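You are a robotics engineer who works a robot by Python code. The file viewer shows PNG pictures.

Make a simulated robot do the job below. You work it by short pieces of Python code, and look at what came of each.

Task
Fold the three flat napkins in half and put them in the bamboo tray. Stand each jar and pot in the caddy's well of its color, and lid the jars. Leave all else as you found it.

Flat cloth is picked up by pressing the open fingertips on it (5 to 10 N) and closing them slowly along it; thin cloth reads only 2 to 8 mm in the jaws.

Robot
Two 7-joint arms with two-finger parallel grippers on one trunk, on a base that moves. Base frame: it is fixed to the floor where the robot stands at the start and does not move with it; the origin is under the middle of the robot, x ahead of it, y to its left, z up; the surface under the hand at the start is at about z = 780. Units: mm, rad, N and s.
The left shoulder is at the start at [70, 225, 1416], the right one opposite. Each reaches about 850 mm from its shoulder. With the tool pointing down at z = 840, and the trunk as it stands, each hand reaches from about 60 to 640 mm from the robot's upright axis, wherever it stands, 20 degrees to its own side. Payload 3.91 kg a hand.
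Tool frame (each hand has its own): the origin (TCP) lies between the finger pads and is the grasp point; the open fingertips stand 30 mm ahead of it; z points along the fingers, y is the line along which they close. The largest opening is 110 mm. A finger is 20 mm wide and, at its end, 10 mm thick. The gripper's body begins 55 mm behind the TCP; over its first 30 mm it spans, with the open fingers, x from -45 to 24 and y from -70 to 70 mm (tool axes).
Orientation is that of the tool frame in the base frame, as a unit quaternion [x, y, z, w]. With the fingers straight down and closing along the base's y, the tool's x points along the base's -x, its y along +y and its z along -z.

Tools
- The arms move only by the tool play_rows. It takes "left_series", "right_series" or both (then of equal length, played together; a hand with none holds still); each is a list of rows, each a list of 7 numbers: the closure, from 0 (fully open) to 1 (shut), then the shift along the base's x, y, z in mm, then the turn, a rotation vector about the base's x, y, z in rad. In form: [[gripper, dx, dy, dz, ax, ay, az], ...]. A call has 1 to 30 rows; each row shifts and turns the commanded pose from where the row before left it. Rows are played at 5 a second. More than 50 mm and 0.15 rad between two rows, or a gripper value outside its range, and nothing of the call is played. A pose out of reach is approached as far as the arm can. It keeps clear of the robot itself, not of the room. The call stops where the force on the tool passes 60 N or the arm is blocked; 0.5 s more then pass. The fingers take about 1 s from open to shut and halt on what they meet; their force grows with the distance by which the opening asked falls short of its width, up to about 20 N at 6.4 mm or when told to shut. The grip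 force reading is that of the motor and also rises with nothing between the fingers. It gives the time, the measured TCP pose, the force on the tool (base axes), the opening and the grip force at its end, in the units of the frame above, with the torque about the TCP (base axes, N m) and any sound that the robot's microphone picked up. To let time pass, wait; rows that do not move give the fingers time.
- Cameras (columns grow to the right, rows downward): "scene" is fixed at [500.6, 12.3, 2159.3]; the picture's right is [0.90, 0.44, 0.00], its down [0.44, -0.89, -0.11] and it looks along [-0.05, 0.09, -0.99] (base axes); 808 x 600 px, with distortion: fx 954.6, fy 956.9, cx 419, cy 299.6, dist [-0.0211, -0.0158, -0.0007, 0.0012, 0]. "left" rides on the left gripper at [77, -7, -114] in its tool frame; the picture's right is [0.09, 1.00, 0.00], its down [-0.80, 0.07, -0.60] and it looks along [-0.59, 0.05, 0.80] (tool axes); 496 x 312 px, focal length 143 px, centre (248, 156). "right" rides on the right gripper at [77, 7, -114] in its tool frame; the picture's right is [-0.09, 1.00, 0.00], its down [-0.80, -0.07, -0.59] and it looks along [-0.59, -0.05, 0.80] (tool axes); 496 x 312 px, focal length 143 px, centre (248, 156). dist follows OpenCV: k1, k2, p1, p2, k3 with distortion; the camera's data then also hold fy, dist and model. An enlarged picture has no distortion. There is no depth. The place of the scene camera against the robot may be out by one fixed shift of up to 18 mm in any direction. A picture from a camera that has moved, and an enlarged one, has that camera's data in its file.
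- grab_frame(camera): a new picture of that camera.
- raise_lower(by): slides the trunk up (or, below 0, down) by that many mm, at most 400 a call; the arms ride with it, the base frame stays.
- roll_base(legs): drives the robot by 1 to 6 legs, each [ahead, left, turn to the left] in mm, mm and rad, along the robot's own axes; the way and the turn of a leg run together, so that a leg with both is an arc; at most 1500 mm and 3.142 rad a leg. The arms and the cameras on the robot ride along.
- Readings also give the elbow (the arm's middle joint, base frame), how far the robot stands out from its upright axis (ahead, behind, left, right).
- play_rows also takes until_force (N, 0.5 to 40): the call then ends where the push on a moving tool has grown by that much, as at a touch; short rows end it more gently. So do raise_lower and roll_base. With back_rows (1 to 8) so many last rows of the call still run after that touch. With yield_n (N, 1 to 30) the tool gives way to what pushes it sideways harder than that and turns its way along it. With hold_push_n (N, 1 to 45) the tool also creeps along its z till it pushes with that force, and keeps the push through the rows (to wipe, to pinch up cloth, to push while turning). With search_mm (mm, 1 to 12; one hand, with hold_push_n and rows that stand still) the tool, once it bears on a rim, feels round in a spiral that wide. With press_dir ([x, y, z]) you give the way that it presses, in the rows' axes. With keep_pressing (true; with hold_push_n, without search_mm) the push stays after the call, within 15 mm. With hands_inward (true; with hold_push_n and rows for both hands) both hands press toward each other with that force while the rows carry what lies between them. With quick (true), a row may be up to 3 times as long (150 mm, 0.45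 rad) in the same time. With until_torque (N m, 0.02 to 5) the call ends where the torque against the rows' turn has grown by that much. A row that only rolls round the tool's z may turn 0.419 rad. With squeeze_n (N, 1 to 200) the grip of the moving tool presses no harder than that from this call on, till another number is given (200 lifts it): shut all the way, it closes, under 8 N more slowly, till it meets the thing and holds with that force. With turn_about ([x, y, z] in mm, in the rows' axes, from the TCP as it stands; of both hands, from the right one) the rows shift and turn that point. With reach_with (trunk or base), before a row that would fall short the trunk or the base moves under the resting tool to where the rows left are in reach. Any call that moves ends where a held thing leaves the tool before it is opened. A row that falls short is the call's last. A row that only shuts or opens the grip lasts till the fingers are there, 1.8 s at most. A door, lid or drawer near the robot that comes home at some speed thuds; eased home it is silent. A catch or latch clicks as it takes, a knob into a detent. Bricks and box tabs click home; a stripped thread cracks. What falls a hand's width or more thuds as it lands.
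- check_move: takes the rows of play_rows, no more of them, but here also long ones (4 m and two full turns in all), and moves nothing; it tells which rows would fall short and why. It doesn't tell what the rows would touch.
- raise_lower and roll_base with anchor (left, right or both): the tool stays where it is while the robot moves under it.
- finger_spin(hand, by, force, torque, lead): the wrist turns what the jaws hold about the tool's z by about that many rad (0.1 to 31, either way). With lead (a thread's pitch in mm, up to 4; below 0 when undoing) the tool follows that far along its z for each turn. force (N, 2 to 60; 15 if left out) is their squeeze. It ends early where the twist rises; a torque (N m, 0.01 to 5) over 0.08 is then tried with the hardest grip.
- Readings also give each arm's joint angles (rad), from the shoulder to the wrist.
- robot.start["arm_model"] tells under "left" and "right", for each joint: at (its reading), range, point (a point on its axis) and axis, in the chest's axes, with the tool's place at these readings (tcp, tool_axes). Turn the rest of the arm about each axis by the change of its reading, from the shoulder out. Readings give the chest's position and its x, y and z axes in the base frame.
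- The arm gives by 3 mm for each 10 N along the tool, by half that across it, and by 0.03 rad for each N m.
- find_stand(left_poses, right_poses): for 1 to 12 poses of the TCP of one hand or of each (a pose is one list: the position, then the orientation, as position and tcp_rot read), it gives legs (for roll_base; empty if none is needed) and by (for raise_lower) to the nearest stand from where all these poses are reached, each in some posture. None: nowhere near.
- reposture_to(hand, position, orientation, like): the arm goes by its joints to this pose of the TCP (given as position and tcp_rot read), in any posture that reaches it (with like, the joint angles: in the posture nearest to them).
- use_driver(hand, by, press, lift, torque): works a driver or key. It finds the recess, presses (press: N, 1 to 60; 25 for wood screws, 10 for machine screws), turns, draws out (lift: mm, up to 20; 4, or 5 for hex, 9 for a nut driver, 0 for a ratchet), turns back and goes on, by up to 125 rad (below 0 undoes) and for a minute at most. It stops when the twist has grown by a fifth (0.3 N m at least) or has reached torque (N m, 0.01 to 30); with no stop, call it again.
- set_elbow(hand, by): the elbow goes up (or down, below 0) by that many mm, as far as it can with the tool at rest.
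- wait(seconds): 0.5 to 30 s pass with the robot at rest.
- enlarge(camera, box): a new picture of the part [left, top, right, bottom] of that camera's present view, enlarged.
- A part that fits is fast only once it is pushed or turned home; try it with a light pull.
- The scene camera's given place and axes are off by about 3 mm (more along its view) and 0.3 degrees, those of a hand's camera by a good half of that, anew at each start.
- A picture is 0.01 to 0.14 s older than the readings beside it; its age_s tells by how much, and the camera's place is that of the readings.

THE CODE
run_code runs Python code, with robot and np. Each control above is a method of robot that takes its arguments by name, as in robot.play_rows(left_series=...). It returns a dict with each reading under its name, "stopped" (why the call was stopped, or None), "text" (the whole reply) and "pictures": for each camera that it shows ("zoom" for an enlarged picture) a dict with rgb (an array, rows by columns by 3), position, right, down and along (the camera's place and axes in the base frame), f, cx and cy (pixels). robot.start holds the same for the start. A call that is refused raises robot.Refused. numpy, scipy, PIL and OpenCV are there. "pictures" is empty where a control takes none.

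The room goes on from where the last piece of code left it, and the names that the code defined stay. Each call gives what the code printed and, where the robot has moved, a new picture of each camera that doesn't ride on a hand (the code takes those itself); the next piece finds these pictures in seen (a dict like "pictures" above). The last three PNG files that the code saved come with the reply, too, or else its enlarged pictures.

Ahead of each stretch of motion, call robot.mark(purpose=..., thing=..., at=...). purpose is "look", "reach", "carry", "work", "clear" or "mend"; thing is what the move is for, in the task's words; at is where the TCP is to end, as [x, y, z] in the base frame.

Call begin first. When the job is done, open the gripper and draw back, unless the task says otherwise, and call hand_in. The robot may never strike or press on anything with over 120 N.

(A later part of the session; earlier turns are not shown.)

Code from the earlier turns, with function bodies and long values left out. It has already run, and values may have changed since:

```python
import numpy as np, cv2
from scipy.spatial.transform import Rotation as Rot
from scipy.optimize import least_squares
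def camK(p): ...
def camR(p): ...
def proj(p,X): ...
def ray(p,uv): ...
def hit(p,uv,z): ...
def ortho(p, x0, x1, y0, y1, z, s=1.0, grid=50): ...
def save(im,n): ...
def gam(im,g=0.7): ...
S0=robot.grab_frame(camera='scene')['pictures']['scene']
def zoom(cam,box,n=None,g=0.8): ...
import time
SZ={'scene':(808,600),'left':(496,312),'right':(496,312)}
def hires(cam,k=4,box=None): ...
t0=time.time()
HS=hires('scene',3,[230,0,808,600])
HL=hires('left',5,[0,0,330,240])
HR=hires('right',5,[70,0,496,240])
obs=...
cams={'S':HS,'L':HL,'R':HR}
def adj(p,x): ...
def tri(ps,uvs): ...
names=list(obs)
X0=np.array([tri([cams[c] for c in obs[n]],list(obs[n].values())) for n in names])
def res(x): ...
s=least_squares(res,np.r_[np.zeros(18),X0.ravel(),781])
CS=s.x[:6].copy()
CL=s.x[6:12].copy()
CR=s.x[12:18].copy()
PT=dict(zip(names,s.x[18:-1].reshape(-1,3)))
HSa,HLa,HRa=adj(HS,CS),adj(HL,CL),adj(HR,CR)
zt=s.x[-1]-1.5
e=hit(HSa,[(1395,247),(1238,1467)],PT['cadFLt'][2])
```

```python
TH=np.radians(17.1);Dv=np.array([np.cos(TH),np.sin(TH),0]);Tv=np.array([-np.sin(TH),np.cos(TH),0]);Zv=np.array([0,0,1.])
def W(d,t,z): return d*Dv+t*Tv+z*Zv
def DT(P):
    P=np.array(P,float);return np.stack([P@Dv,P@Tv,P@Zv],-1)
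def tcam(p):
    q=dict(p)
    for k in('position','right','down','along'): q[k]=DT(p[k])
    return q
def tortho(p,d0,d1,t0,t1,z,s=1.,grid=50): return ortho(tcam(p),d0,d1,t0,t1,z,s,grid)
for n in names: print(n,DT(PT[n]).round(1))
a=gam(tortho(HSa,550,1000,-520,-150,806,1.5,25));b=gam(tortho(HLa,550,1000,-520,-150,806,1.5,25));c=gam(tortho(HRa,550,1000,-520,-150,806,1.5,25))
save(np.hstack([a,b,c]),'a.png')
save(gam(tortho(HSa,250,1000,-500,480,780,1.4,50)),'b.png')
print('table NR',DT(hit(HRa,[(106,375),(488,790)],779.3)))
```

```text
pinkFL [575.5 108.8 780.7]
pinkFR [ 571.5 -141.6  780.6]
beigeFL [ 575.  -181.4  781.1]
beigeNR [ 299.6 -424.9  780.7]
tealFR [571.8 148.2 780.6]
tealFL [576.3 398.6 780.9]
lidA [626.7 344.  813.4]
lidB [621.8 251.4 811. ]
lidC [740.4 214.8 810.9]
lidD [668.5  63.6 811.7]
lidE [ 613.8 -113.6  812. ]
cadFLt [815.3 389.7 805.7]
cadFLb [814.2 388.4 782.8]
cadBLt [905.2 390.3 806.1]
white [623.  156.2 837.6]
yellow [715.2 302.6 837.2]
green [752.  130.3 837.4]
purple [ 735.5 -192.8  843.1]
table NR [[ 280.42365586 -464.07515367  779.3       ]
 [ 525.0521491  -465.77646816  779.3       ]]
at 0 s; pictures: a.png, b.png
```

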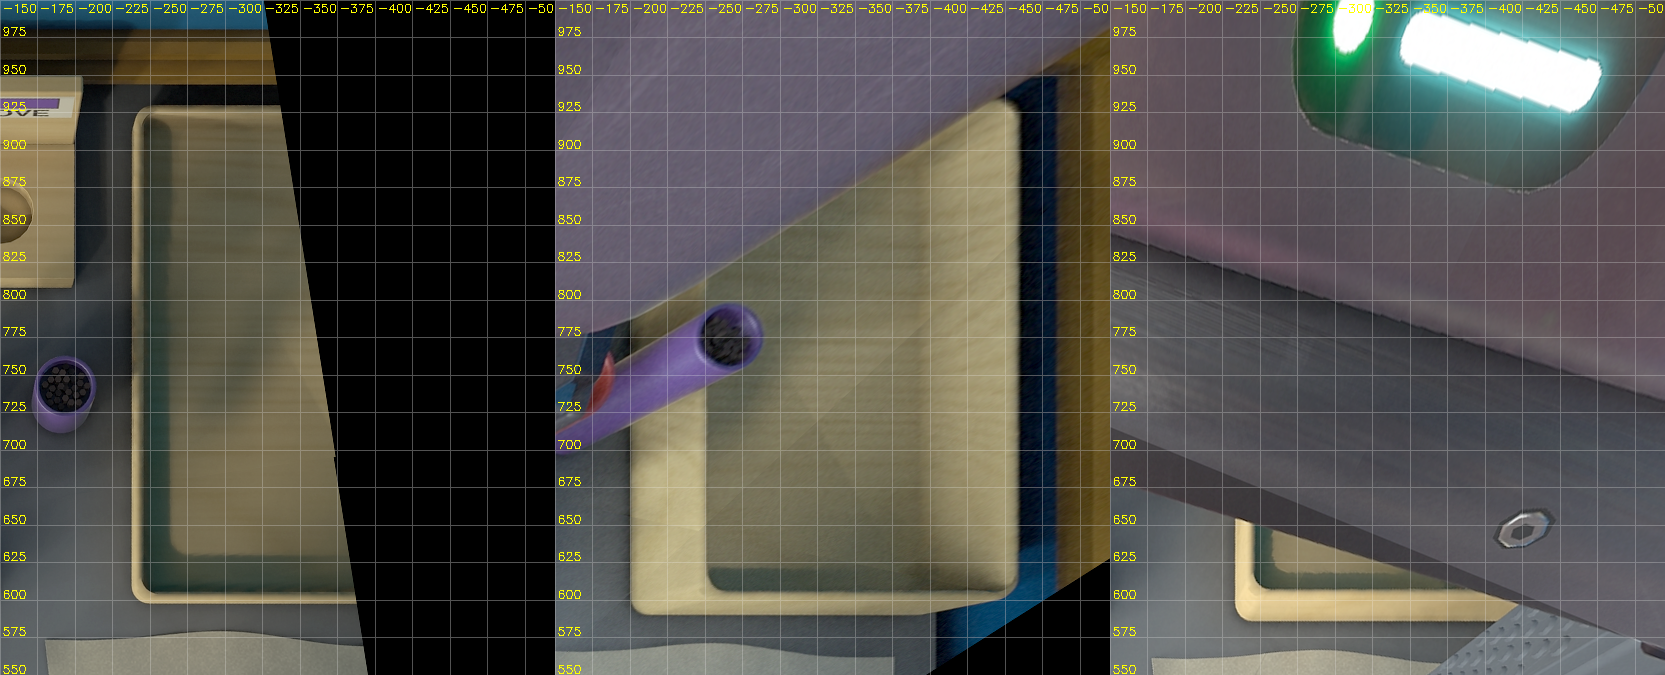

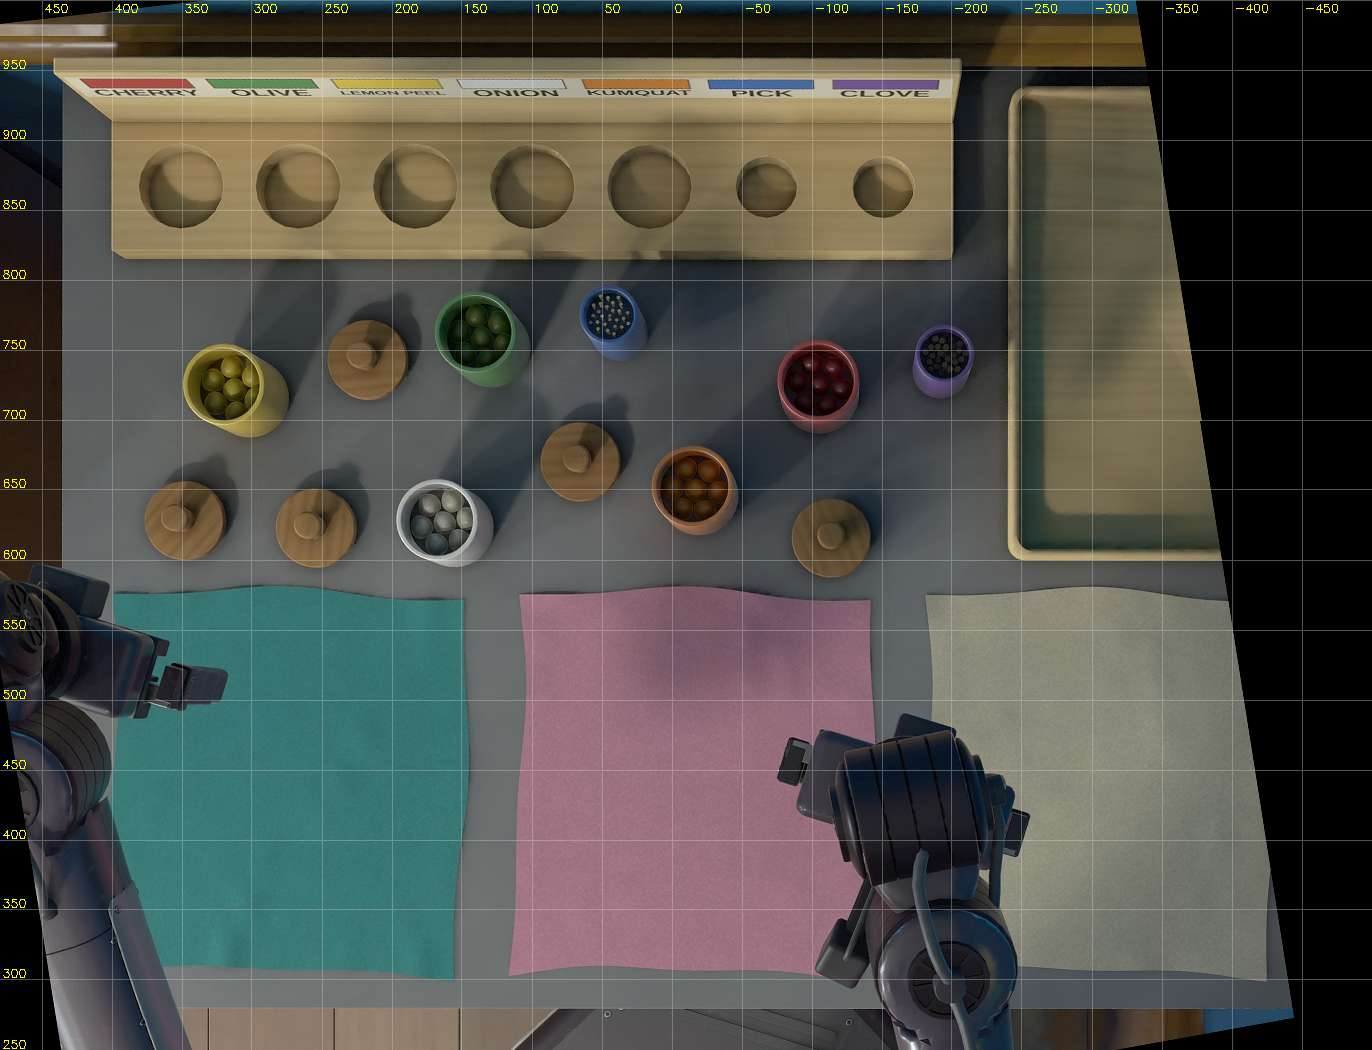

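```python
def line_tz(p,uvs):
    # plane through camera containing line parallel to d : returns point & dir in (t,z)
    v=DT(ray(p,uvs));o=DT(p['position']);w=v[:,1:]/np.linalg.norm(v[:,1:],axis=1,keepdims=True)
    return o[1:],w.mean(0)
for nm,a,b in(('rail low',[(0,900),(478,1165)],[(3,405),(452,838)]),('rail up',[(0,1045),(300,1200)],[(0,582),(378,897)])):
    o1,w1=line_tz(HLa,a);o2,w2=line_tz(HRa,b)
    k=np.linalg.solve(np.c_[w1,-w2],o2-o1);print(nm,o1+k[0]*w1)
S0a=adj(S0,CS)
HS2=adj(hires('scene',2,[0,0,404,600]),CS)
save(gam(HS2['rgb'],.55),'a.png')
save(np.hstack([gam(ortho(HS2,-400,400,-400,400,z,.7,50),.5) for z in(150,280)]),'b.png')
def Qd(yaw,pitch=0,roll=0):
    # tool down, yaw from table depth axis; pitch>0 : fingers point forward
    return Rot.from_euler('z',TH+yaw)*Rot.from_euler('x',roll)*Rot.from_euler('y',-pitch)*Rot.from_quat([0,1,0,0])
def pose(d,t,z,*a): return list(W(d,t,z))+list(Qd(*a).as_quat())
for pit in(0,.5,.8,1.1):
    r=robot.find_stand(right_poses=[pose(860,-147,850,0,pit)]);print(pit,r['text'])
```

```text
rail low [-492.54083284  801.46768099]
rail up [-487.27605039  867.19411882]
0 legs: [[300.0, 75.0, 0.0], [0.0, 0.0, 0.262]]
by: -300.0
0.5 legs: [[225.0, 150.0, 0.0]]
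by: -300.0
0.8 legs: [[225.0, 150.0, 0.0]]
by: -200.0
1.1 legs: [[225.0, 150.0, 0.0]]
by: -200.0
at 0 s; pictures: scene, a.png, b.png
```

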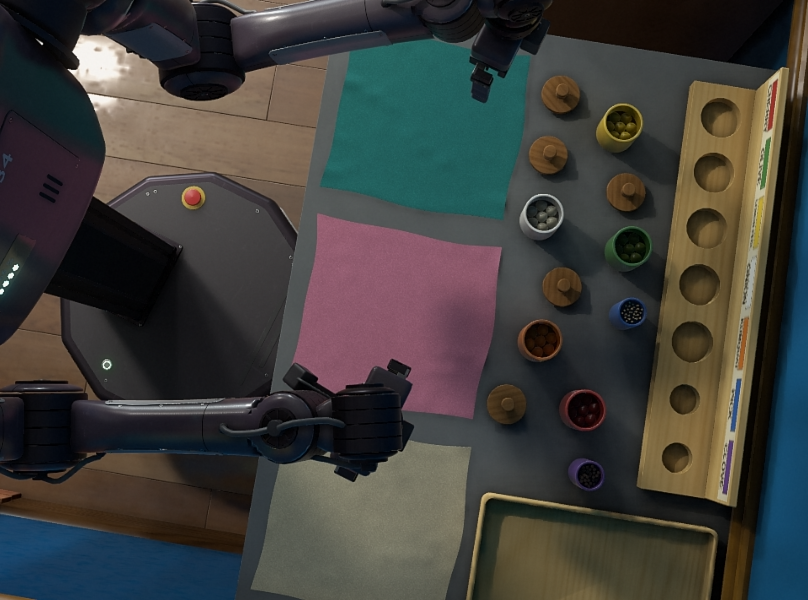

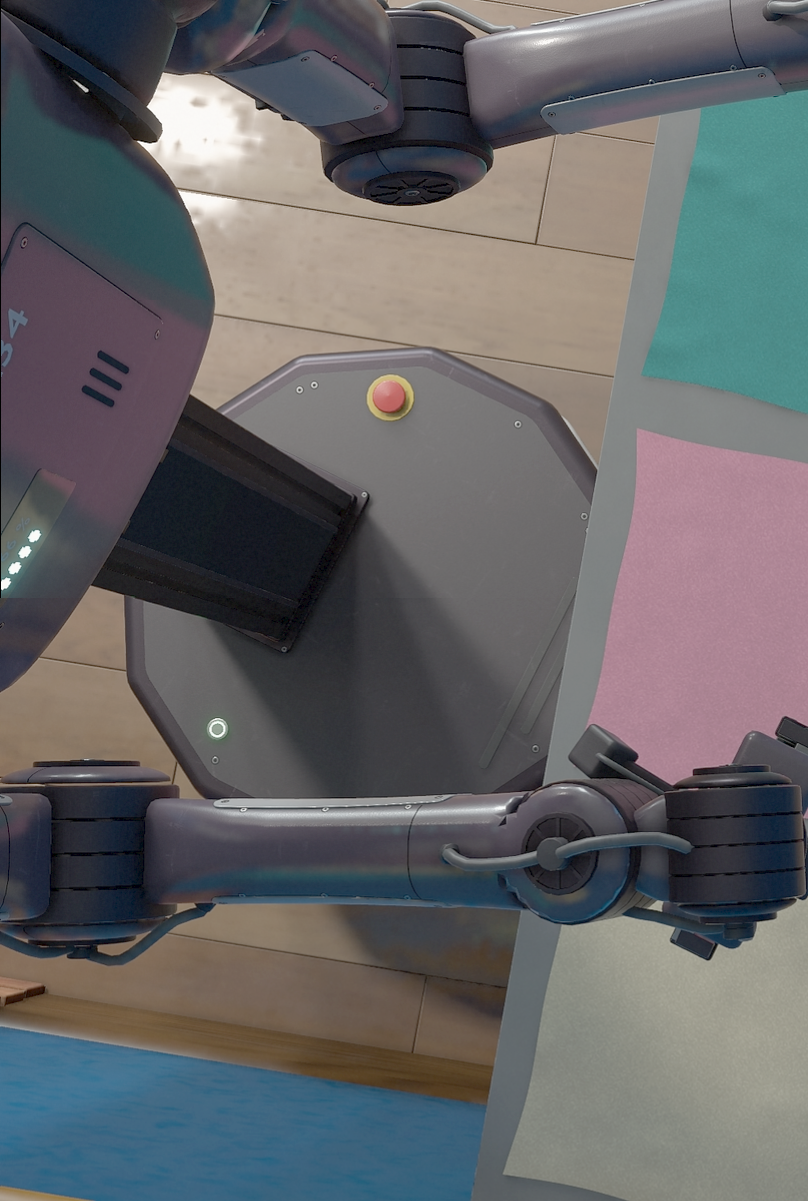

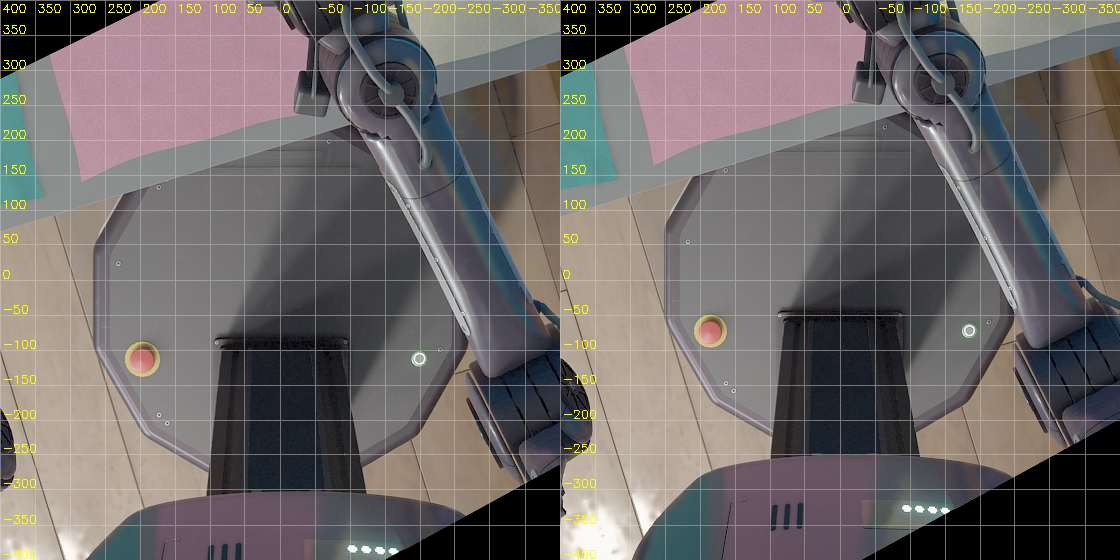

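```python
from scipy.spatial.transform import Slerp
from scipy.interpolate import PchipInterpolator
ST=dict(robot.start)
def upd(r,show=True):
    global ST
    for k,v in r.items():
        if k not in('pictures',): ST[k]=v
    if show: status()
    return r
def P_(h): return np.array(ST[h+'_position'],float)
def R_(h): return Rot.from_quat(ST[h+'_tcp_rot'])
def status():
    b=ST['robot x, y, heading']
    print('t',ST['time'],'stopped',ST['stopped'],'base dt',DT([b[0],b[1],0])[:2].round(0),'head',round(np.degrees(b[2]-TH),1),'chest z',ST['chest position'][2])
    for h in('left','right'):
        M=R_(h).as_matrix();x=DT(M[:,0]);z=DT(M[:,2])
        print(' ',h,DT(P_(h)).round(1),'yaw',round(np.degrees(np.arctan2(-x[1],-x[0])),1),'z',z.round(3),'w',ST[h+'_gripper_width'],'g',ST[h+'_grasp_force'],'F',DT(ST[h+'_force']).round(1),'elb',DT(ST[h+'_elbow']).round(0),'q',np.round(ST[h+'_joint angles'],2))
GR={'left':0.,'right':0.}
def gw(w): return float(np.clip(1-w/110.,0,1))
def path(p0,r0,g0,wps,n=None,vmax=42,wmax=.125,ease=True):
    # wps: list of (pos, rot or None, closure or None); smooth path through them -> poses per row
    Ps=[np.array(p0,float)];Rs=[r0];Gs=[g0]
    for p,r,g in wps:
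        Ps.append(np.array(Ps[-1] if p is None else p,float));Rs.append(Rs[-1] if r is None else r);Gs.append(Gs[-1] if g is None else g)
    c=[max(np.linalg.norm(Ps[i+1]-Ps[i])/vmax,(Rs[i+1]*Rs[i].inv()).magnitude()/wmax,1e-3) for i in range(len(wps))]
    return Ps,Rs,Gs,np.array(c)
def sample(Ps,Rs,Gs,c,n,ramp=2.0):
    k=np.r_[0,np.cumsum(c)];k/=k[-1]
    v=np.minimum(1,np.minimum(np.arange(n)+.8,n-np.arange(n)-.2)/ramp) if ramp else np.ones(n)
    u=np.clip(np.r_[0,np.cumsum(v)]/v.sum(),0,1)
    P=PchipInterpolator(k,np.array(Ps))(u);Rr=Slerp(k,Rot.concatenate(Rs))(u);G=np.interp(u,k,Gs)
    return [[float(np.clip(G[i+1],0,1))]+list(map(float,P[i+1]-P[i]))+list(map(float,(Rr[i+1]*Rr[i].inv()).as_rotvec())) for i in range(n)]
def plan(left=None,right=None,vmax=42,wmax=.125,n=None,ramp=2.0,start=None):
    ps={}
    for h,w in(('left',left),('right',right)):
        if w:
            s=start[h] if start else (P_(h),R_(h),GR[h])
            ps[h]=list(path(*s,w,vmax=vmax,wmax=wmax))
    if len(ps)==2 and len(left)==len(right):
        c=np.maximum(ps['left'][3],ps['right'][3]);ps['left'][3]=ps['right'][3]=c
    N=n or max(1,int(np.ceil(max(p[3].sum() for p in ps.values())+(ramp*.6 if ramp else 0))))
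    while True:
        out={h+'_series':sample(*p,N,ramp) for h,p in ps.items()}
        a=np.array(sum(out.values(),[]))
        if np.linalg.norm(a[:,1:4],axis=1).max()<49.5 and np.linalg.norm(a[:,4:],axis=1).max()<.148: return out
        N+=1
def play(rows,show=True,**kw):
    n=len(next(iter(rows.values())))
    for i in range(0,n,30):
        r=robot.play_rows(**{k:v[i:i+30] for k,v in rows.items()},**kw)
        for k,v in rows.items(): GR[k.split('_')[0]]=v[i:i+30][-1][0]
        upd(r,False)
        if r['stopped']: break
    if show: status()
    return r
def check(rows):
    r=robot.check_move(**{k:v[:30] for k,v in rows.items()});return r['text']
AM=robot.start['arm_model']
def fk(h,q):
    m=AM[h];Rm=np.eye(3);t=np.zeros(3);pts=[]
    for i in range(7):
        p=np.array(m['point'][i]);a=np.array(m['axis'][i]);a=a/np.linalg.norm(a)
        pts.append(Rm@p+t)
        Ri=Rot.from_rotvec(a*(q[i]-m['at'][i])).as_matrix()
        t=t+Rm@(p-Ri@p);Rm=Rm@Ri
    return Rm@np.array(m['tcp'])+t,Rm@np.array(m['tool_axes']).T,np.array(pts)
def virt(stand):
    # maps a pose seen from a supposed stand (d,t,heading to table,chest z) to the present stand
    b=ST['robot x, y, heading'];A=Rot.from_euler('z',b[2]-(TH+stand[2]));o=W(stand[0],stand[1],stand[3]);o2=np.array([b[0],b[1],ST['chest position'][2]])
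    return lambda p,r,g=None:(A.apply(np.array(p)-o)+o2,A*r,g)
v=virt((200,-100,np.radians(-50),1216))
rows=plan(left=[v(W(858,-295,900),Qd(0),1),v(W(858,-295,815),Qd(0),1)],right=[v(W(670,-295,900),Qd(0),1),v(W(670,-295,815),Qd(0),1)])
r=robot.check_move(**rows);print(r.keys());print(r['text'])
status()
```

```text
dict_keys(['stopped', 'text', 'left hand would fall short', 'right hand would fall short', 'pictures'])
left hand would fall short: row 2, 3, 4, 5, 6, 7, 8, 9, 10 (row 2: the arm would meet the robot's body; short by 19.0 mm and 0.035 rad; another posture of the arm reaches the last pose; with reach_with the robot looks for a place from which the rows are in reach)
right hand would fall short: row 1, 2, 3, 4, 5, 6, 7, 8, 9, 10 (row 1: the arm would meet the robot's body; short by 10.0 mm and 0.017 rad; no clear posture reaches the last pose from here; it does with the base 71.0 mm ahead and 71.0 to the left; it does with the tool turned by [0.524, 0.052, 0.0] rad about the base axes; with reach_with the robot looks for a place from which the rows are in reach)
t 0.0 stopped None base dt [ 1. -2.] head -17.2 chest z 1415.8
  left [ 525.3  318.2 1006.1] yaw -17.1 z [-0.002 -0.001 -1.   ] w 109.9 g 0.1 F [0. 0. 0.] elb [ 185.  216. 1121.] q [ 0.09  0.08  0.58  1.72  0.08 -1.84 -0.66]
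  right [ 442.3 -156.6 1021.6] yaw -17.1 z [-0.002 -0.001 -1.   ] w 109.9 g 0.0 F [0. 0. 0.] elb [  93. -217. 1130.] q [ 0.22 -0.12 -0.45  1.61 -0.04 -1.86  0.5 ]
at 0 s; pictures: scene
```

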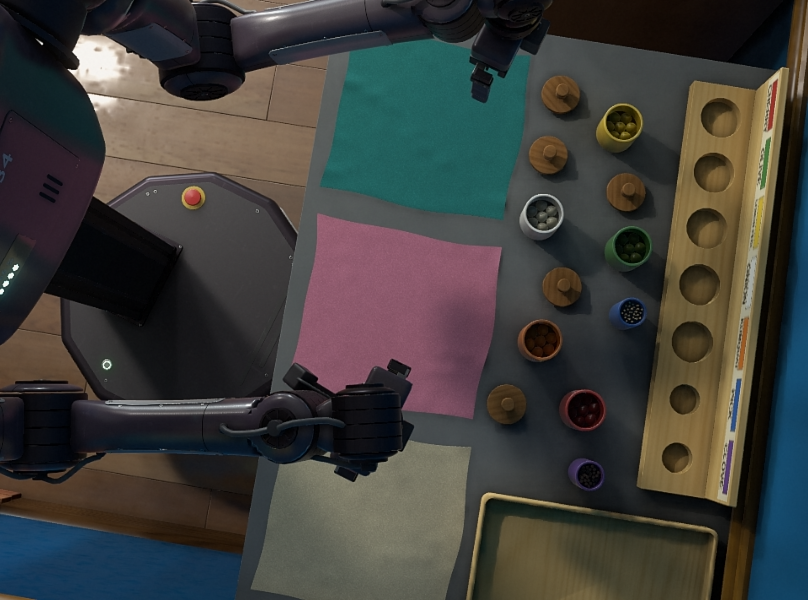

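```python
for z in(1110,1150,1180):
    print(z,(hit(HSa,[(553,1277),(522,1355),(162,1140),(198,1092),(265,1140),(548,1160),(430,1105),(412,1158),(445,1410),(518,1270)],z)-P_('right'))[:,:2].round(0).tolist())
def chk(left=None,right=None,stand=None,**k):
    if stand is not None:
        v=virt(stand);left=left and [v(*w) for w in left];right=right and [v(*w) for w in right]
    rows=plan(left,right,**k);n=len(next(iter(rows.values())))
    if n>30: rows=plan_long(left,right)
    print(n,check(rows))
def plan_long(left,right):
    out={}
    for h,w in(('left',left),('right',right)):
        if w: out[h+'_series']=sample(*path(P_(h),R_(h),GR[h],w),30,0)
    return out
hp=np.pi/2
for yr in(hp,-hp):
  for tc in(-16,-303):
   for cz in (1416,1266):
    print('---',yr,tc,cz)
    def seq(t,y): return [(W(437,t,880),Qd(y),gw(60)),(W(437,t,811),Qd(y),None),(W(480,t,945),Qd(y),1),(W(350,t,815),Rot.from_rotvec(-Tv*.5)*Qd(y),1)]
    chk(seq(tc+90,-hp),seq(tc-90,yr),stand=(1,-2,np.radians(-17.2),cz))
```

```text
1110 [[45.0, 15.0], [47.0, -14.0], [-104.0, -3.0], [-101.0, 19.0], [-71.0, 14.0], [24.0, 52.0], [-23.0, 51.0], [-20.0, 31.0], [31.0, -44.0], [32.0, 12.0]]
1150 [[44.0, 16.0], [46.0, -12.0], [-99.0, -1.0], [-95.0, 20.0], [-67.0, 15.0], [25.0, 52.0], [-21.0, 51.0], [-18.0, 32.0], [31.0, -41.0], [32.0, 13.0]]
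1180 [[44.0, 17.0], [46.0, -11.0], [-95.0, 0.0], [-91.0, 20.0], [-64.0, 16.0], [25.0, 52.0], [-19.0, 51.0], [-16.0, 32.0], [31.0, -38.0], [32.0, 14.0]]
--- 1.5707963267948966 -16 1416
34 right hand would fall short: row 2, 3, 4, 5, 6, 7, 8, 9, 10, 11, 12, 13, 14, 15, 16, 17, 18, 19, 20, 21, 22, 23, 24, 25, 26, 27, 28 (row 2: the arm would meet the robot's body; short by 7.0 mm and 0.14 rad; another posture of the arm reaches the last pose; with reach_with the robot looks for a place from which the rows are in reach)
--- 1.5707963267948966 -16 1266
34 left hand would fall short: row 22, 23, 24 (row 22: joint 6 at its end (1 is at the shoulder); short by 13.0 mm and 0.0 rad; another posture of the arm reaches the last pose; with reach_with the robot looks for a place from which the rows are in reach)
right hand would fall short: row 2, 3, 4, 5, 6, 7, 8, 9, 10, 11, 12, 13, 14, 15, 16, 17, 18, 19, 20, 21, 22, 23, 24, 25, 26, 27, 28, 29, 30 (row 2: the arm would meet the robot's body; short by 7.0 mm and 0.14 rad; another posture of the arm reaches the last pose; with reach_with the robot looks for a place from which the rows are in reach)
--- 1.5707963267948966 -303 1416
34 left hand would fall short: row 4, 5, 6, 7, 8, 9, 10, 11, 12, 13, 14, 15, 16, 17, 18, 19, 20, 21, 22, 23, 24, 25, 26 (row 4: the arm would meet the robot's body; short by 48.0 mm and 0.07 rad; another posture of the arm reaches the last pose; with reach_with the robot looks for a place from which the rows are in reach)
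right hand would fall short: row 1, 2, 3, 4, 5, 6, 7, 8, 9, 10, 11, 12, 13 (row 1: the arm would meet the robot's body; short by 19.0 mm and 0.087 rad; another posture of the arm reaches the last pose; with reach_with the robot looks for a place from which the rows are in reach)
--- 1.5707963267948966 -303 1266
34 left hand would fall short: row 3, 4, 5, 6, 7, 8, 9, 10, 11, 12, 13, 14, 15, 16, 17, 18, 19, 20, 21, 22, 23, 24, 25 (row 3: the arm would meet the robot's body; short by 33.0 mm and 0.052 rad; the last pose is in reach with the trunk moved by -350.0 mm; with reach_with the robot looks for a place from which the rows are in reach)
right hand would fall short: row 1, 2, 3, 4, 5, 6, 7, 8, 9, 10, 11, 12, 13, 14, 15, 16, 17, 18, 19, 20, 21, 22, 23, 24, 25, 27, 29, 30 (row 1: the arm would meet the robot's body; short by 19.0 mm and 0.087 rad; another posture of the arm reaches the last pose; with reach_with the robot looks for a place from which the rows are in reach)
--- -1.5707963267948966 -16 1416
28 every row is in reach
--- -1.5707963267948966 -16 1266
28 left hand would fall short: row 20, 21 (row 20: joint 6 at its end (1 is at the shoulder); short by 6.0 mm and 0.0 rad; another posture of the arm reaches the last pose; with reach_with the robot looks for a place from which the rows are in reach)
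right hand would fall short: row 19, 20, 21 (row 19: the arm would meet the robot's body; short by 39.0 mm and 0.0 rad; another posture of the arm reaches the last pose; with reach_with the robot looks for a place from which the rows are in reach)
--- -1.5707963267948966 -303 1416
34 left hand would fall short: row 4, 5, 6, 7, 8, 9, 10, 12, 13, 14, 15, 16, 17, 18, 19, 20, 21, 22, 23, 24, 25, 26, 27, 28, 29 (row 4: the arm would meet the robot's body; short by 48.0 mm and 0.07 rad; another posture of the arm reaches the last pose; with reach_with the robot looks for a place from which the rows are in reach)
--- -1.5707963267948966 -303 1266
35 left hand would fall short: row 3, 4, 5, 6, 7, 8, 9, 10, 11, 12, 13, 14, 15, 16, 17, 18, 19, 20, 21, 22, 23, 24, 25, 26 (row 3: the arm would meet the robot's body; short by 33.0 mm and 0.052 rad; the last pose is in reach with the trunk moved by -350.0 mm; with reach_with the robot looks for a place from which the rows are in reach)
right hand would fall short: row 29, 30 (row 29: the arm would meet the robot's body; short by 32.0 mm and 0.052 rad; another posture of the arm reaches the last pose; with reach_with the robot looks for a place from which the rows are in reach)
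at 0 s; pictures: scene
```

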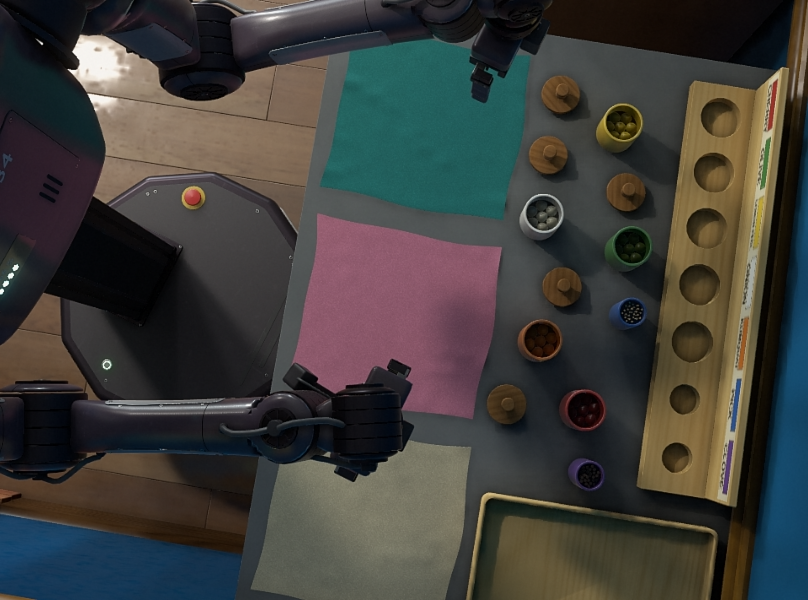

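```python
def mark(p,thing,at): robot.mark(purpose=p,thing=thing,at=[float(a) for a in at])
dm,tc=440.5,-15
rows=plan(left=[(W(445,tc+100,870),Qd(-hp),gw(60)),(W(dm,tc+90,815),Qd(-hp),None)],right=[(W(dm,tc-95,870),Qd(-hp),gw(60)),(W(dm,tc-90,815),Qd(-hp),None)],ramp=3)
print(len(rows['left_series']),check(rows))
mark('reach','pink napkin',W(dm,tc-90,815))
r=play(rows)
print(r['text'])
def hands(n='h.png',k=2,g=.8):
    global HLp,HRp
    HLp=adj(robot.grab_frame(camera='left')['pictures']['left'],np.zeros(6));HRp=robot.grab_frame(camera='right')['pictures']['right']
    save(gam(cv2.resize(np.vstack([HLp['rgb'],HRp['rgb']]),None,fx=k,fy=k,interpolation=cv2.INTER_CUBIC),g),n)
hands()
```

```text
14 every row is in reach
t 5.8 stopped None base dt [ 1. -2.] head -17.2 chest z 1416.0
  left [439.4  73.9 815.8] yaw -89.9 z [-0.002 -0.001 -1.   ] w 59.1 g 0.1 F [ 0.3  1.1 -0.4] elb [ 127.  218. 1117.] q [-0.11  0.08 -0.09  1.44 -0.26 -1.31 -0.92]
  right [ 439.1 -106.3  815.8] yaw -90.0 z [-0.001 -0.006 -1.   ] w 59.1 g 0.0 F [ 1.  -0.9  0.4] elb [ 129. -225. 1144.] q [ 0.36 -0.12 -0.64  0.88 -0.34 -1.22  2.24]
time: 5.8
left_position: [398.3, 199.8, 815.8]
left_tcp_rot: [0.593, 0.805, -0.001, 0.0]
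left_force: [0.0, 1.1, -0.4]
left_wrist_torque: [-0.24, -0.18, -0.12]
left_gripper_width: 59.1
left_grasp_force: 0.1
left_joint angles: [-0.108, 0.077, -0.094, 1.435, -0.262, -1.311, -0.916]
left_elbow: [57.0, 246.0, 1117.0]
right_position: [450.9, 27.5, 815.8]
right_tcp_rot: [0.594, 0.804, -0.002, 0.002]
right_force: [1.2, -0.6, 0.4]
right_wrist_torque: [0.16, 0.29, 0.1]
right_gripper_width: 59.1
right_grasp_force: 0.0
right_joint angles: [0.358, -0.12, -0.644, 0.88, -0.34, -1.218, 2.238]
right_elbow: [189.0, -177.0, 1144.0]
left joints allow a turn about the tool's z of: [4.363, -1.571]
right joints allow a turn about the tool's z of: [0.0, -6.283]
trunk travel left (down, up): [-911.0, 29.0]
robot x, y, heading: [1.3, -1.7, -0.001]
stands out: [510.0, 260.0, 300.0, 280.0]
chest position: [4.2, 1.1, 1416.0]
chest axes: [[1.0, 0.0, -0.003], [0.0, 1.0, -0.0008], [0.003, 0.0008, 1.0]]
at 6 s; pictures: scene, h.png
```

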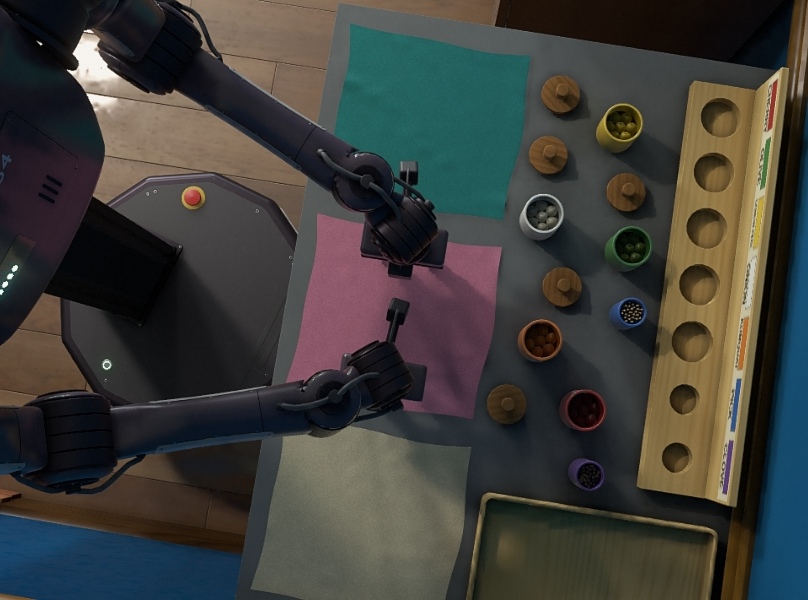

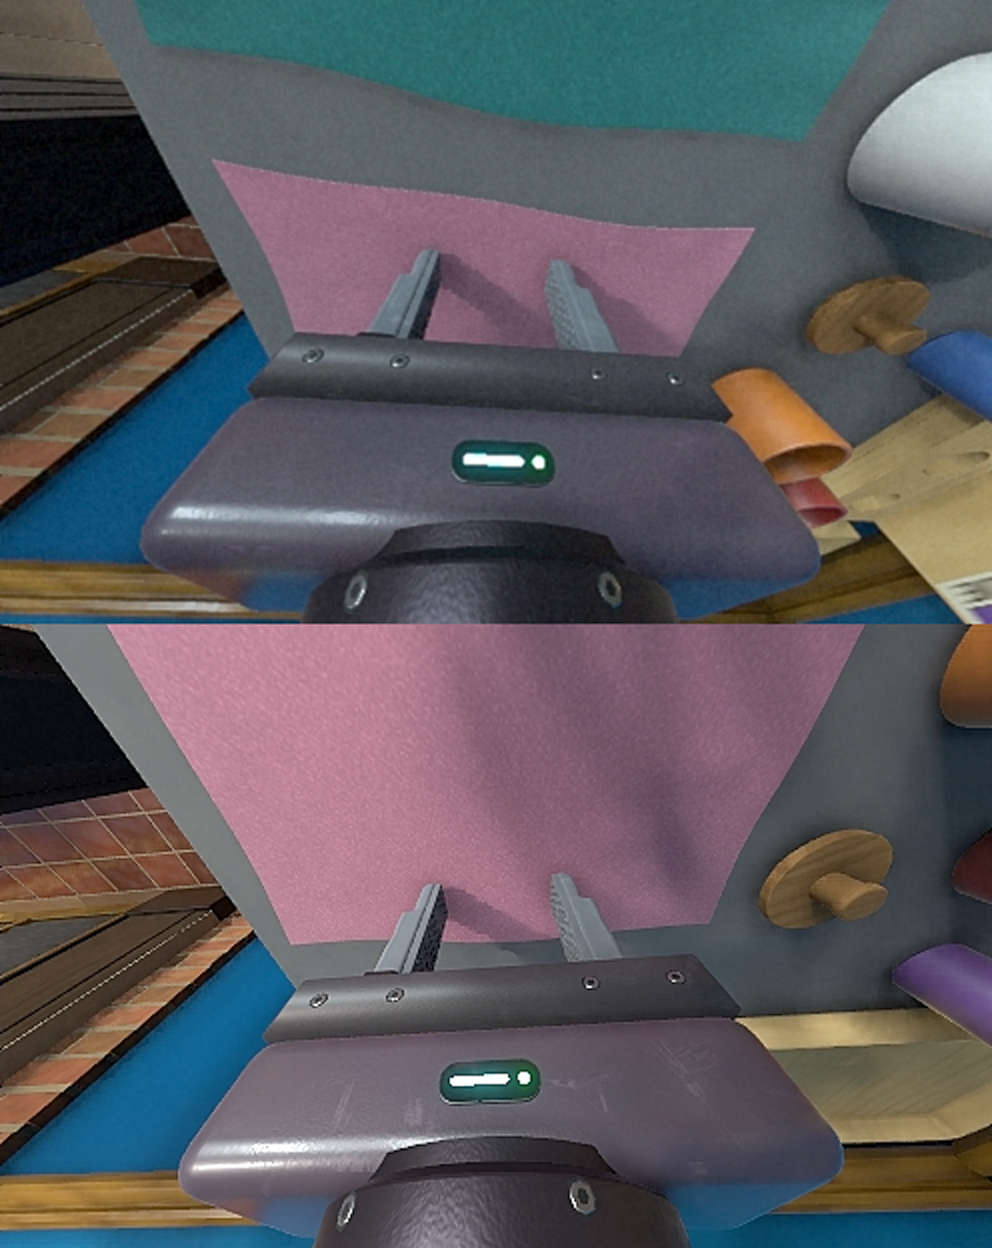

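```python
def pinch_rows(g0,n0=6,n1=10,n2=2):
    return [[g0,0,0,0,0,0,0]]*n0+[[float(g),0,0,0,0,0,0] for g in np.linspace(g0,1,n1+1)[1:]]+[[1,0,0,0,0,0,0]]*n2
mark('work','pink napkin',W(dm,tc-90,811))
r=play({'left_series':pinch_rows(GR['left']),'right_series':pinch_rows(GR['right'])},hold_push_n=7)
print(r['text'][:600])
hands()
```

```text
t 14.9 stopped None base dt [ 1. -2.] head -17.2 chest z 1416.1
  left [438.3  73.2 811.1] yaw -90.1 z [-0.003  0.    -1.   ] w 6.4 g 5.7 F [-3.1  1.5  7. ] elb [ 130.  218. 1117.] q [-0.1   0.08 -0.1   1.41 -0.26 -1.3  -0.92]
  right [ 439.4 -105.8  811.1] yaw -89.9 z [-0.    -0.003 -1.   ] w 2.3 g 20.4 F [1.  0.1 6.7] elb [ 132. -223. 1146.] q [ 0.37 -0.13 -0.64  0.84 -0.33 -1.2   2.22]
time: 14.9
left_position: [397.4, 198.8, 811.1]
left_tcp_rot: [0.595, 0.804, -0.001, -0.001]
left_force: [-3.4, 0.5, 7.0]
left_mean force: [-2.31, 0.82, 6.62]
left_wrist_torque: [-0.12, -0.24, -0.1]
left_gripper_width: 6.4
left_grasp_force: 5.7
left_joint angles: [-0.099, 0.08, -0.103, 1.412, -0.258, -1.295, -0.915]
left_elbow: [60.0, 247.0, 1117.0]
right_position: [451.1, 28.1, 811.1]
right_tcp_rot: [0.593, 0.805, -0.001, 0.001]
right_force: [0.9, 0.4, 6.7]
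right_mean force: [0.74, -0.51, 6.46]
right_wrist_torque: [-0.01, 0.31, 0.09]
right_gripper_width: 2.3
right_grasp_force: 20.4
right_join
at 15 s; pictures: scene, h.png
```

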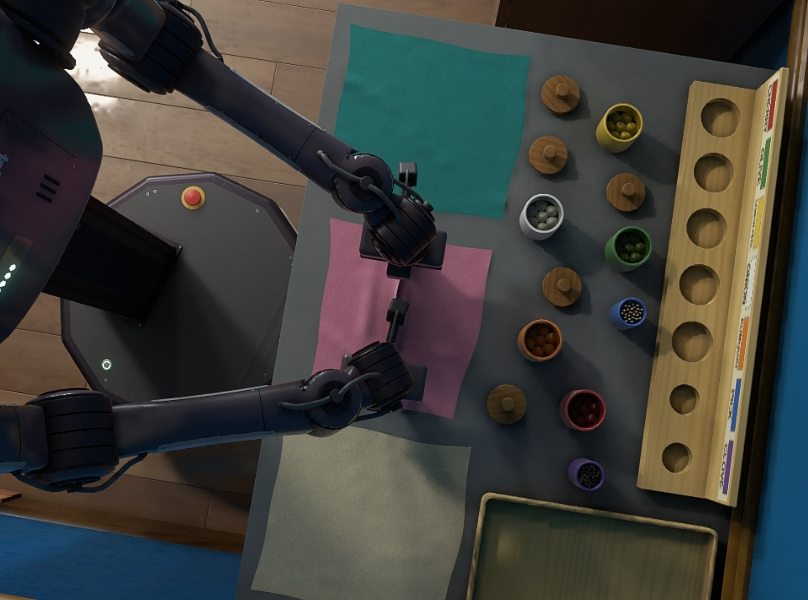

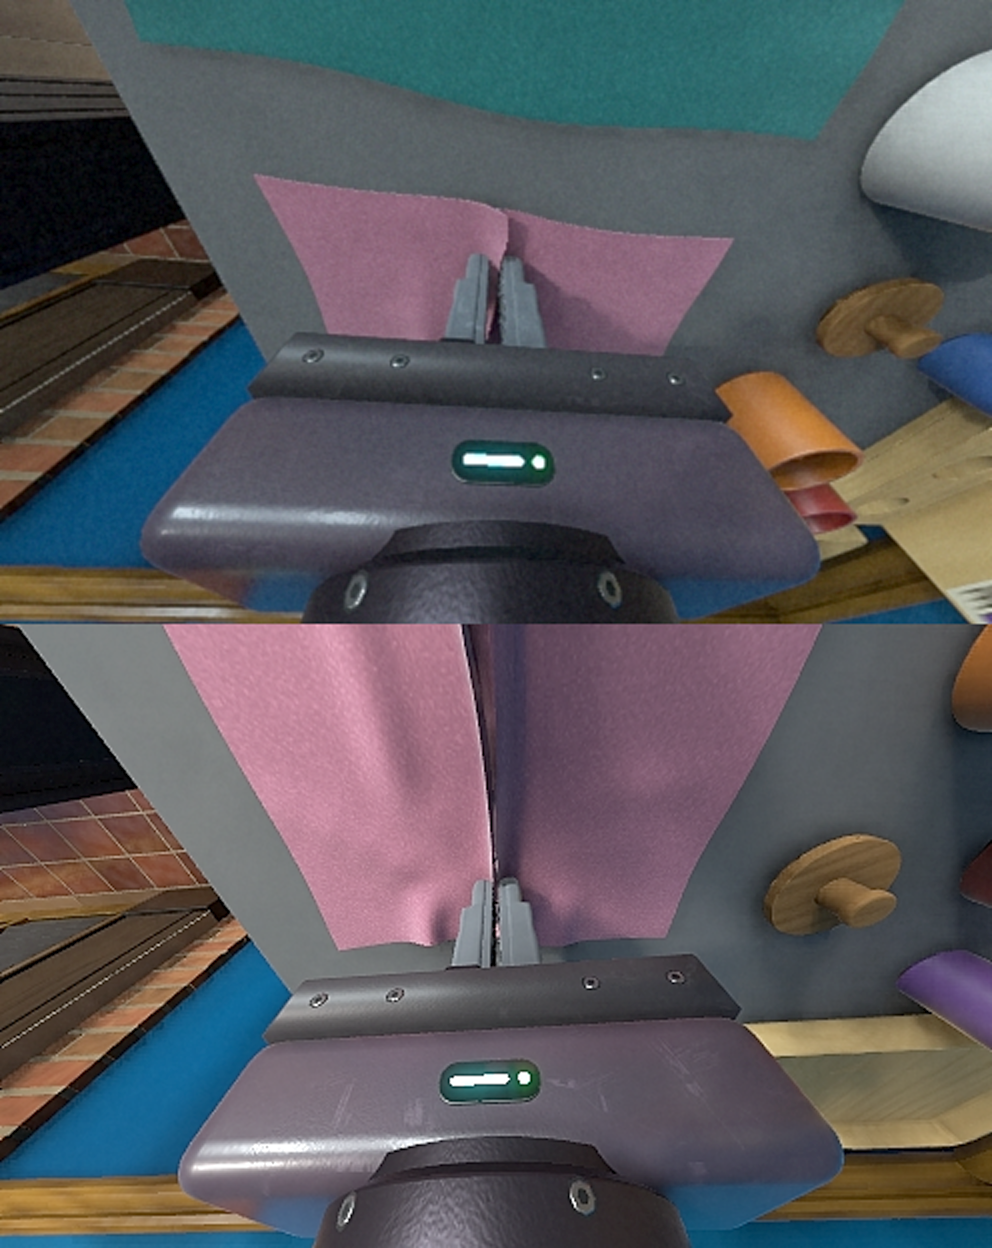

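```python
a=zoom('left',[190,85,314,175]);b=zoom('right',[190,85,314,175])
save(gam(cv2.resize(np.vstack([a['rgb'],b['rgb']]),None,fx=1.6,fy=1.6,interpolation=cv2.INTER_CUBIC)),'h.png')
r=robot.grab_frame(camera='left');print(r['text'])
```

```text
taken
at 15 s; pictures: h.png
```

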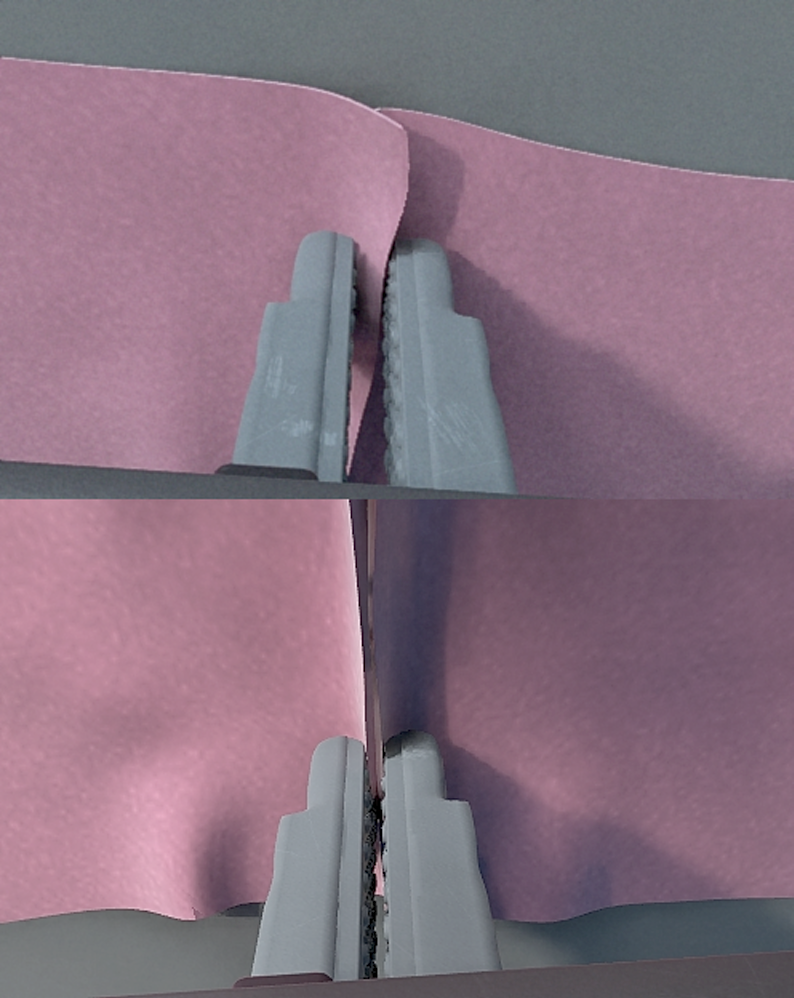

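```python
r=play({'left_series':[[1,0,0,0,0,0,0]]*3})
a=zoom('left',[190,85,314,175]);b=zoom('right',[190,85,314,175])
save(gam(cv2.resize(np.vstack([a['rgb'],b['rgb']]),None,fx=1.6,fy=1.6,interpolation=cv2.INTER_CUBIC)),'h.png')
```

```text
t 15.6 stopped None base dt [ 1. -2.] head -17.2 chest z 1416.1
  left [438.3  73.2 811.1] yaw -90.1 z [-0.003  0.    -1.   ] w 6.4 g 5.0 F [-3.2  1.4  6.9] elb [ 130.  218. 1117.] q [-0.1   0.08 -0.1   1.41 -0.26 -1.3  -0.92]
  right [ 439.4 -105.8  811.1] yaw -89.9 z [-0.    -0.003 -1.   ] w 2.3 g 20.3 F [1.  0.1 6.7] elb [ 132. -223. 1146.] q [ 0.37 -0.13 -0.64  0.84 -0.33 -1.2   2.22]
at 16 s; pictures: scene, h.png
```

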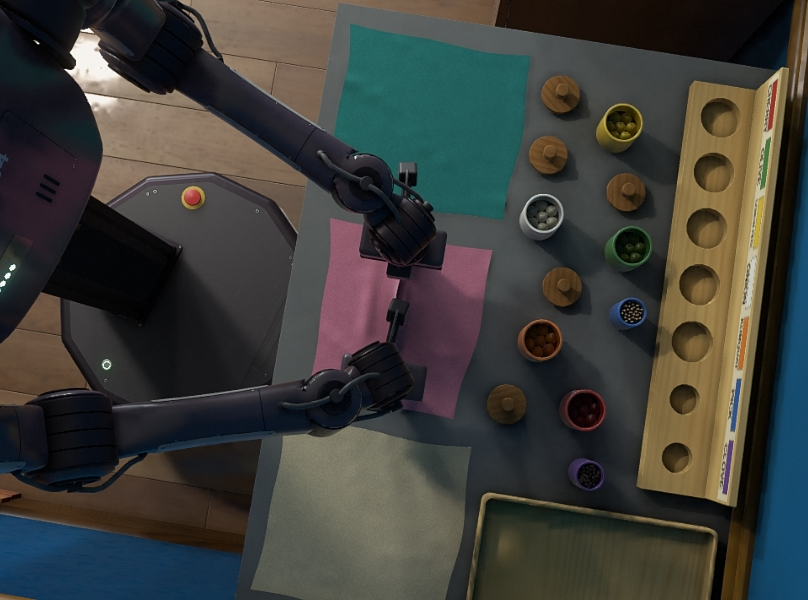

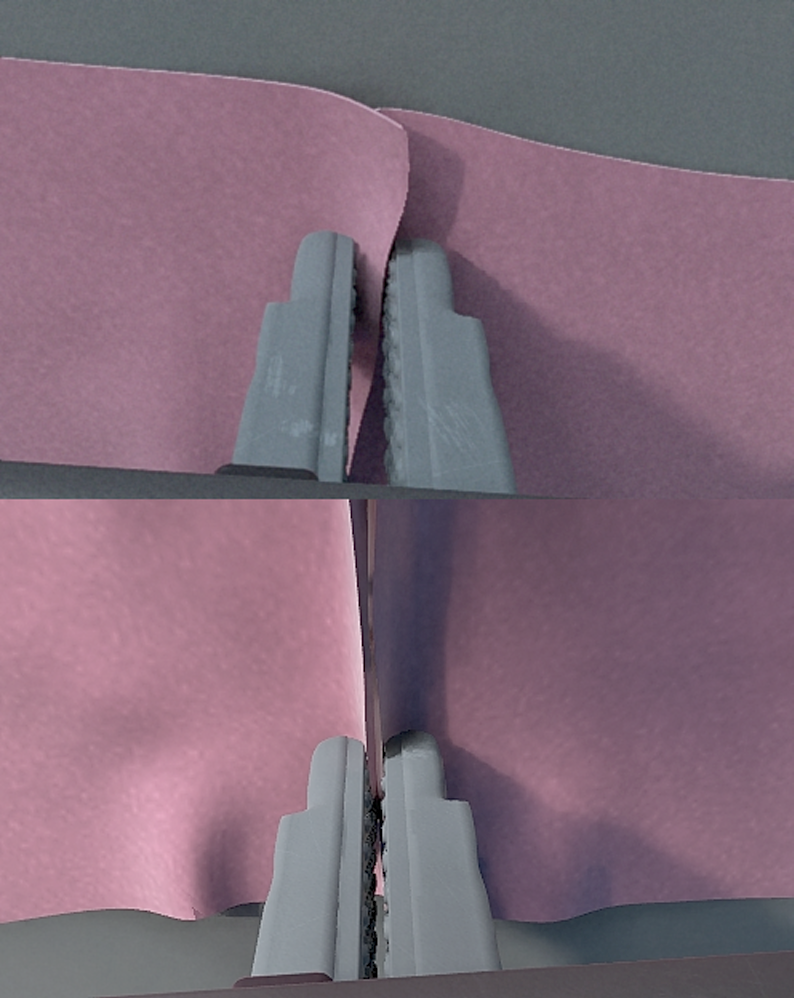

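```python
r=play({'left_series':[[1,0,0,0,0,0,0]]*2},squeeze_n=20)
print(r['text'][:300])
```

```text
t 16.1 stopped None base dt [ 1. -2.] head -17.2 chest z 1416.1
  left [438.3  73.2 811.1] yaw -90.1 z [-0.003  0.    -1.   ] w 6.4 g 4.9 F [-3.1  1.6  6.9] elb [ 130.  218. 1117.] q [-0.1   0.08 -0.1   1.41 -0.26 -1.3  -0.92]
  right [ 439.4 -105.8  811.1] yaw -89.9 z [-0.    -0.003 -1.   ] w 2.3 g 20.0 F [1.1 0.1 6.6] elb [ 132. -223. 1146.] q [ 0.37 -0.13 -0.64  0.84 -0.33 -1.2   2.22]
time: 16.1
left_position: [397.4, 198.8, 811.1]
left_tcp_rot: [0.595, 0.804, -0.001, -0.001]
left_force: [-3.4, 0.6, 6.9]
left_mean force: [-3.33, 0.44, 6.97]
left_wrist_torque: [-0.14, -0.26, -0.1]
left_gripper_width: 6.4
left_grasp_force: 4.9
left_joint angles: [-0.099, 0.08, -0.103, 1.412, -0.258
at 16 s; pictures: scene
```

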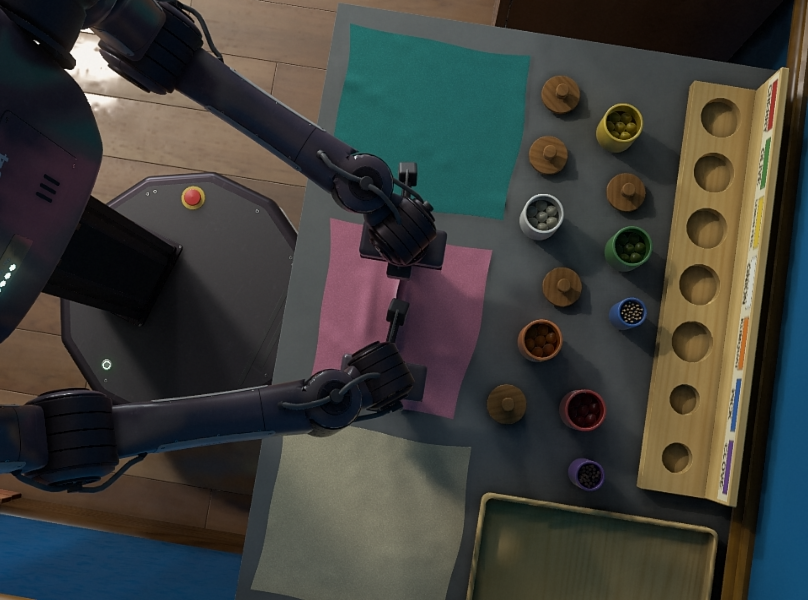

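```python
mark('mend','pink napkin',P_('left'))
r=play({'left_series':[[gw(10),0,0,0,0,0,0]]+[[1,0,0,0,0,0,0]]*3},squeeze_n=200)
a=zoom('left',[190,85,314,175]);b=zoom('right',[190,85,314,175])
save(gam(cv2.resize(np.vstack([a['rgb'],b['rgb']]),None,fx=1.6,fy=1.6,interpolation=cv2.INTER_CUBIC)),'h.png')
```

```text
t 23.1 stopped None base dt [ 1. -2.] head -17.2 chest z 1416.0
  left [437.5  73.3 811.3] yaw -90.1 z [-0.003 -0.002 -1.   ] w 2.1 g 5.1 F [0.4 2.  0.1] elb [ 129.  219. 1117.] q [-0.1   0.08 -0.1   1.42 -0.26 -1.3  -0.92]
  right [ 439.6 -105.6  811. ] yaw -89.9 z [-0.001 -0.006 -1.   ] w 2.3 g 20.0 F [-0.4 -2.  10.1] elb [ 132. -223. 1146.] q [ 0.37 -0.13 -0.65  0.84 -0.32 -1.2   2.22]
at 23 s; pictures: scene, h.png
```

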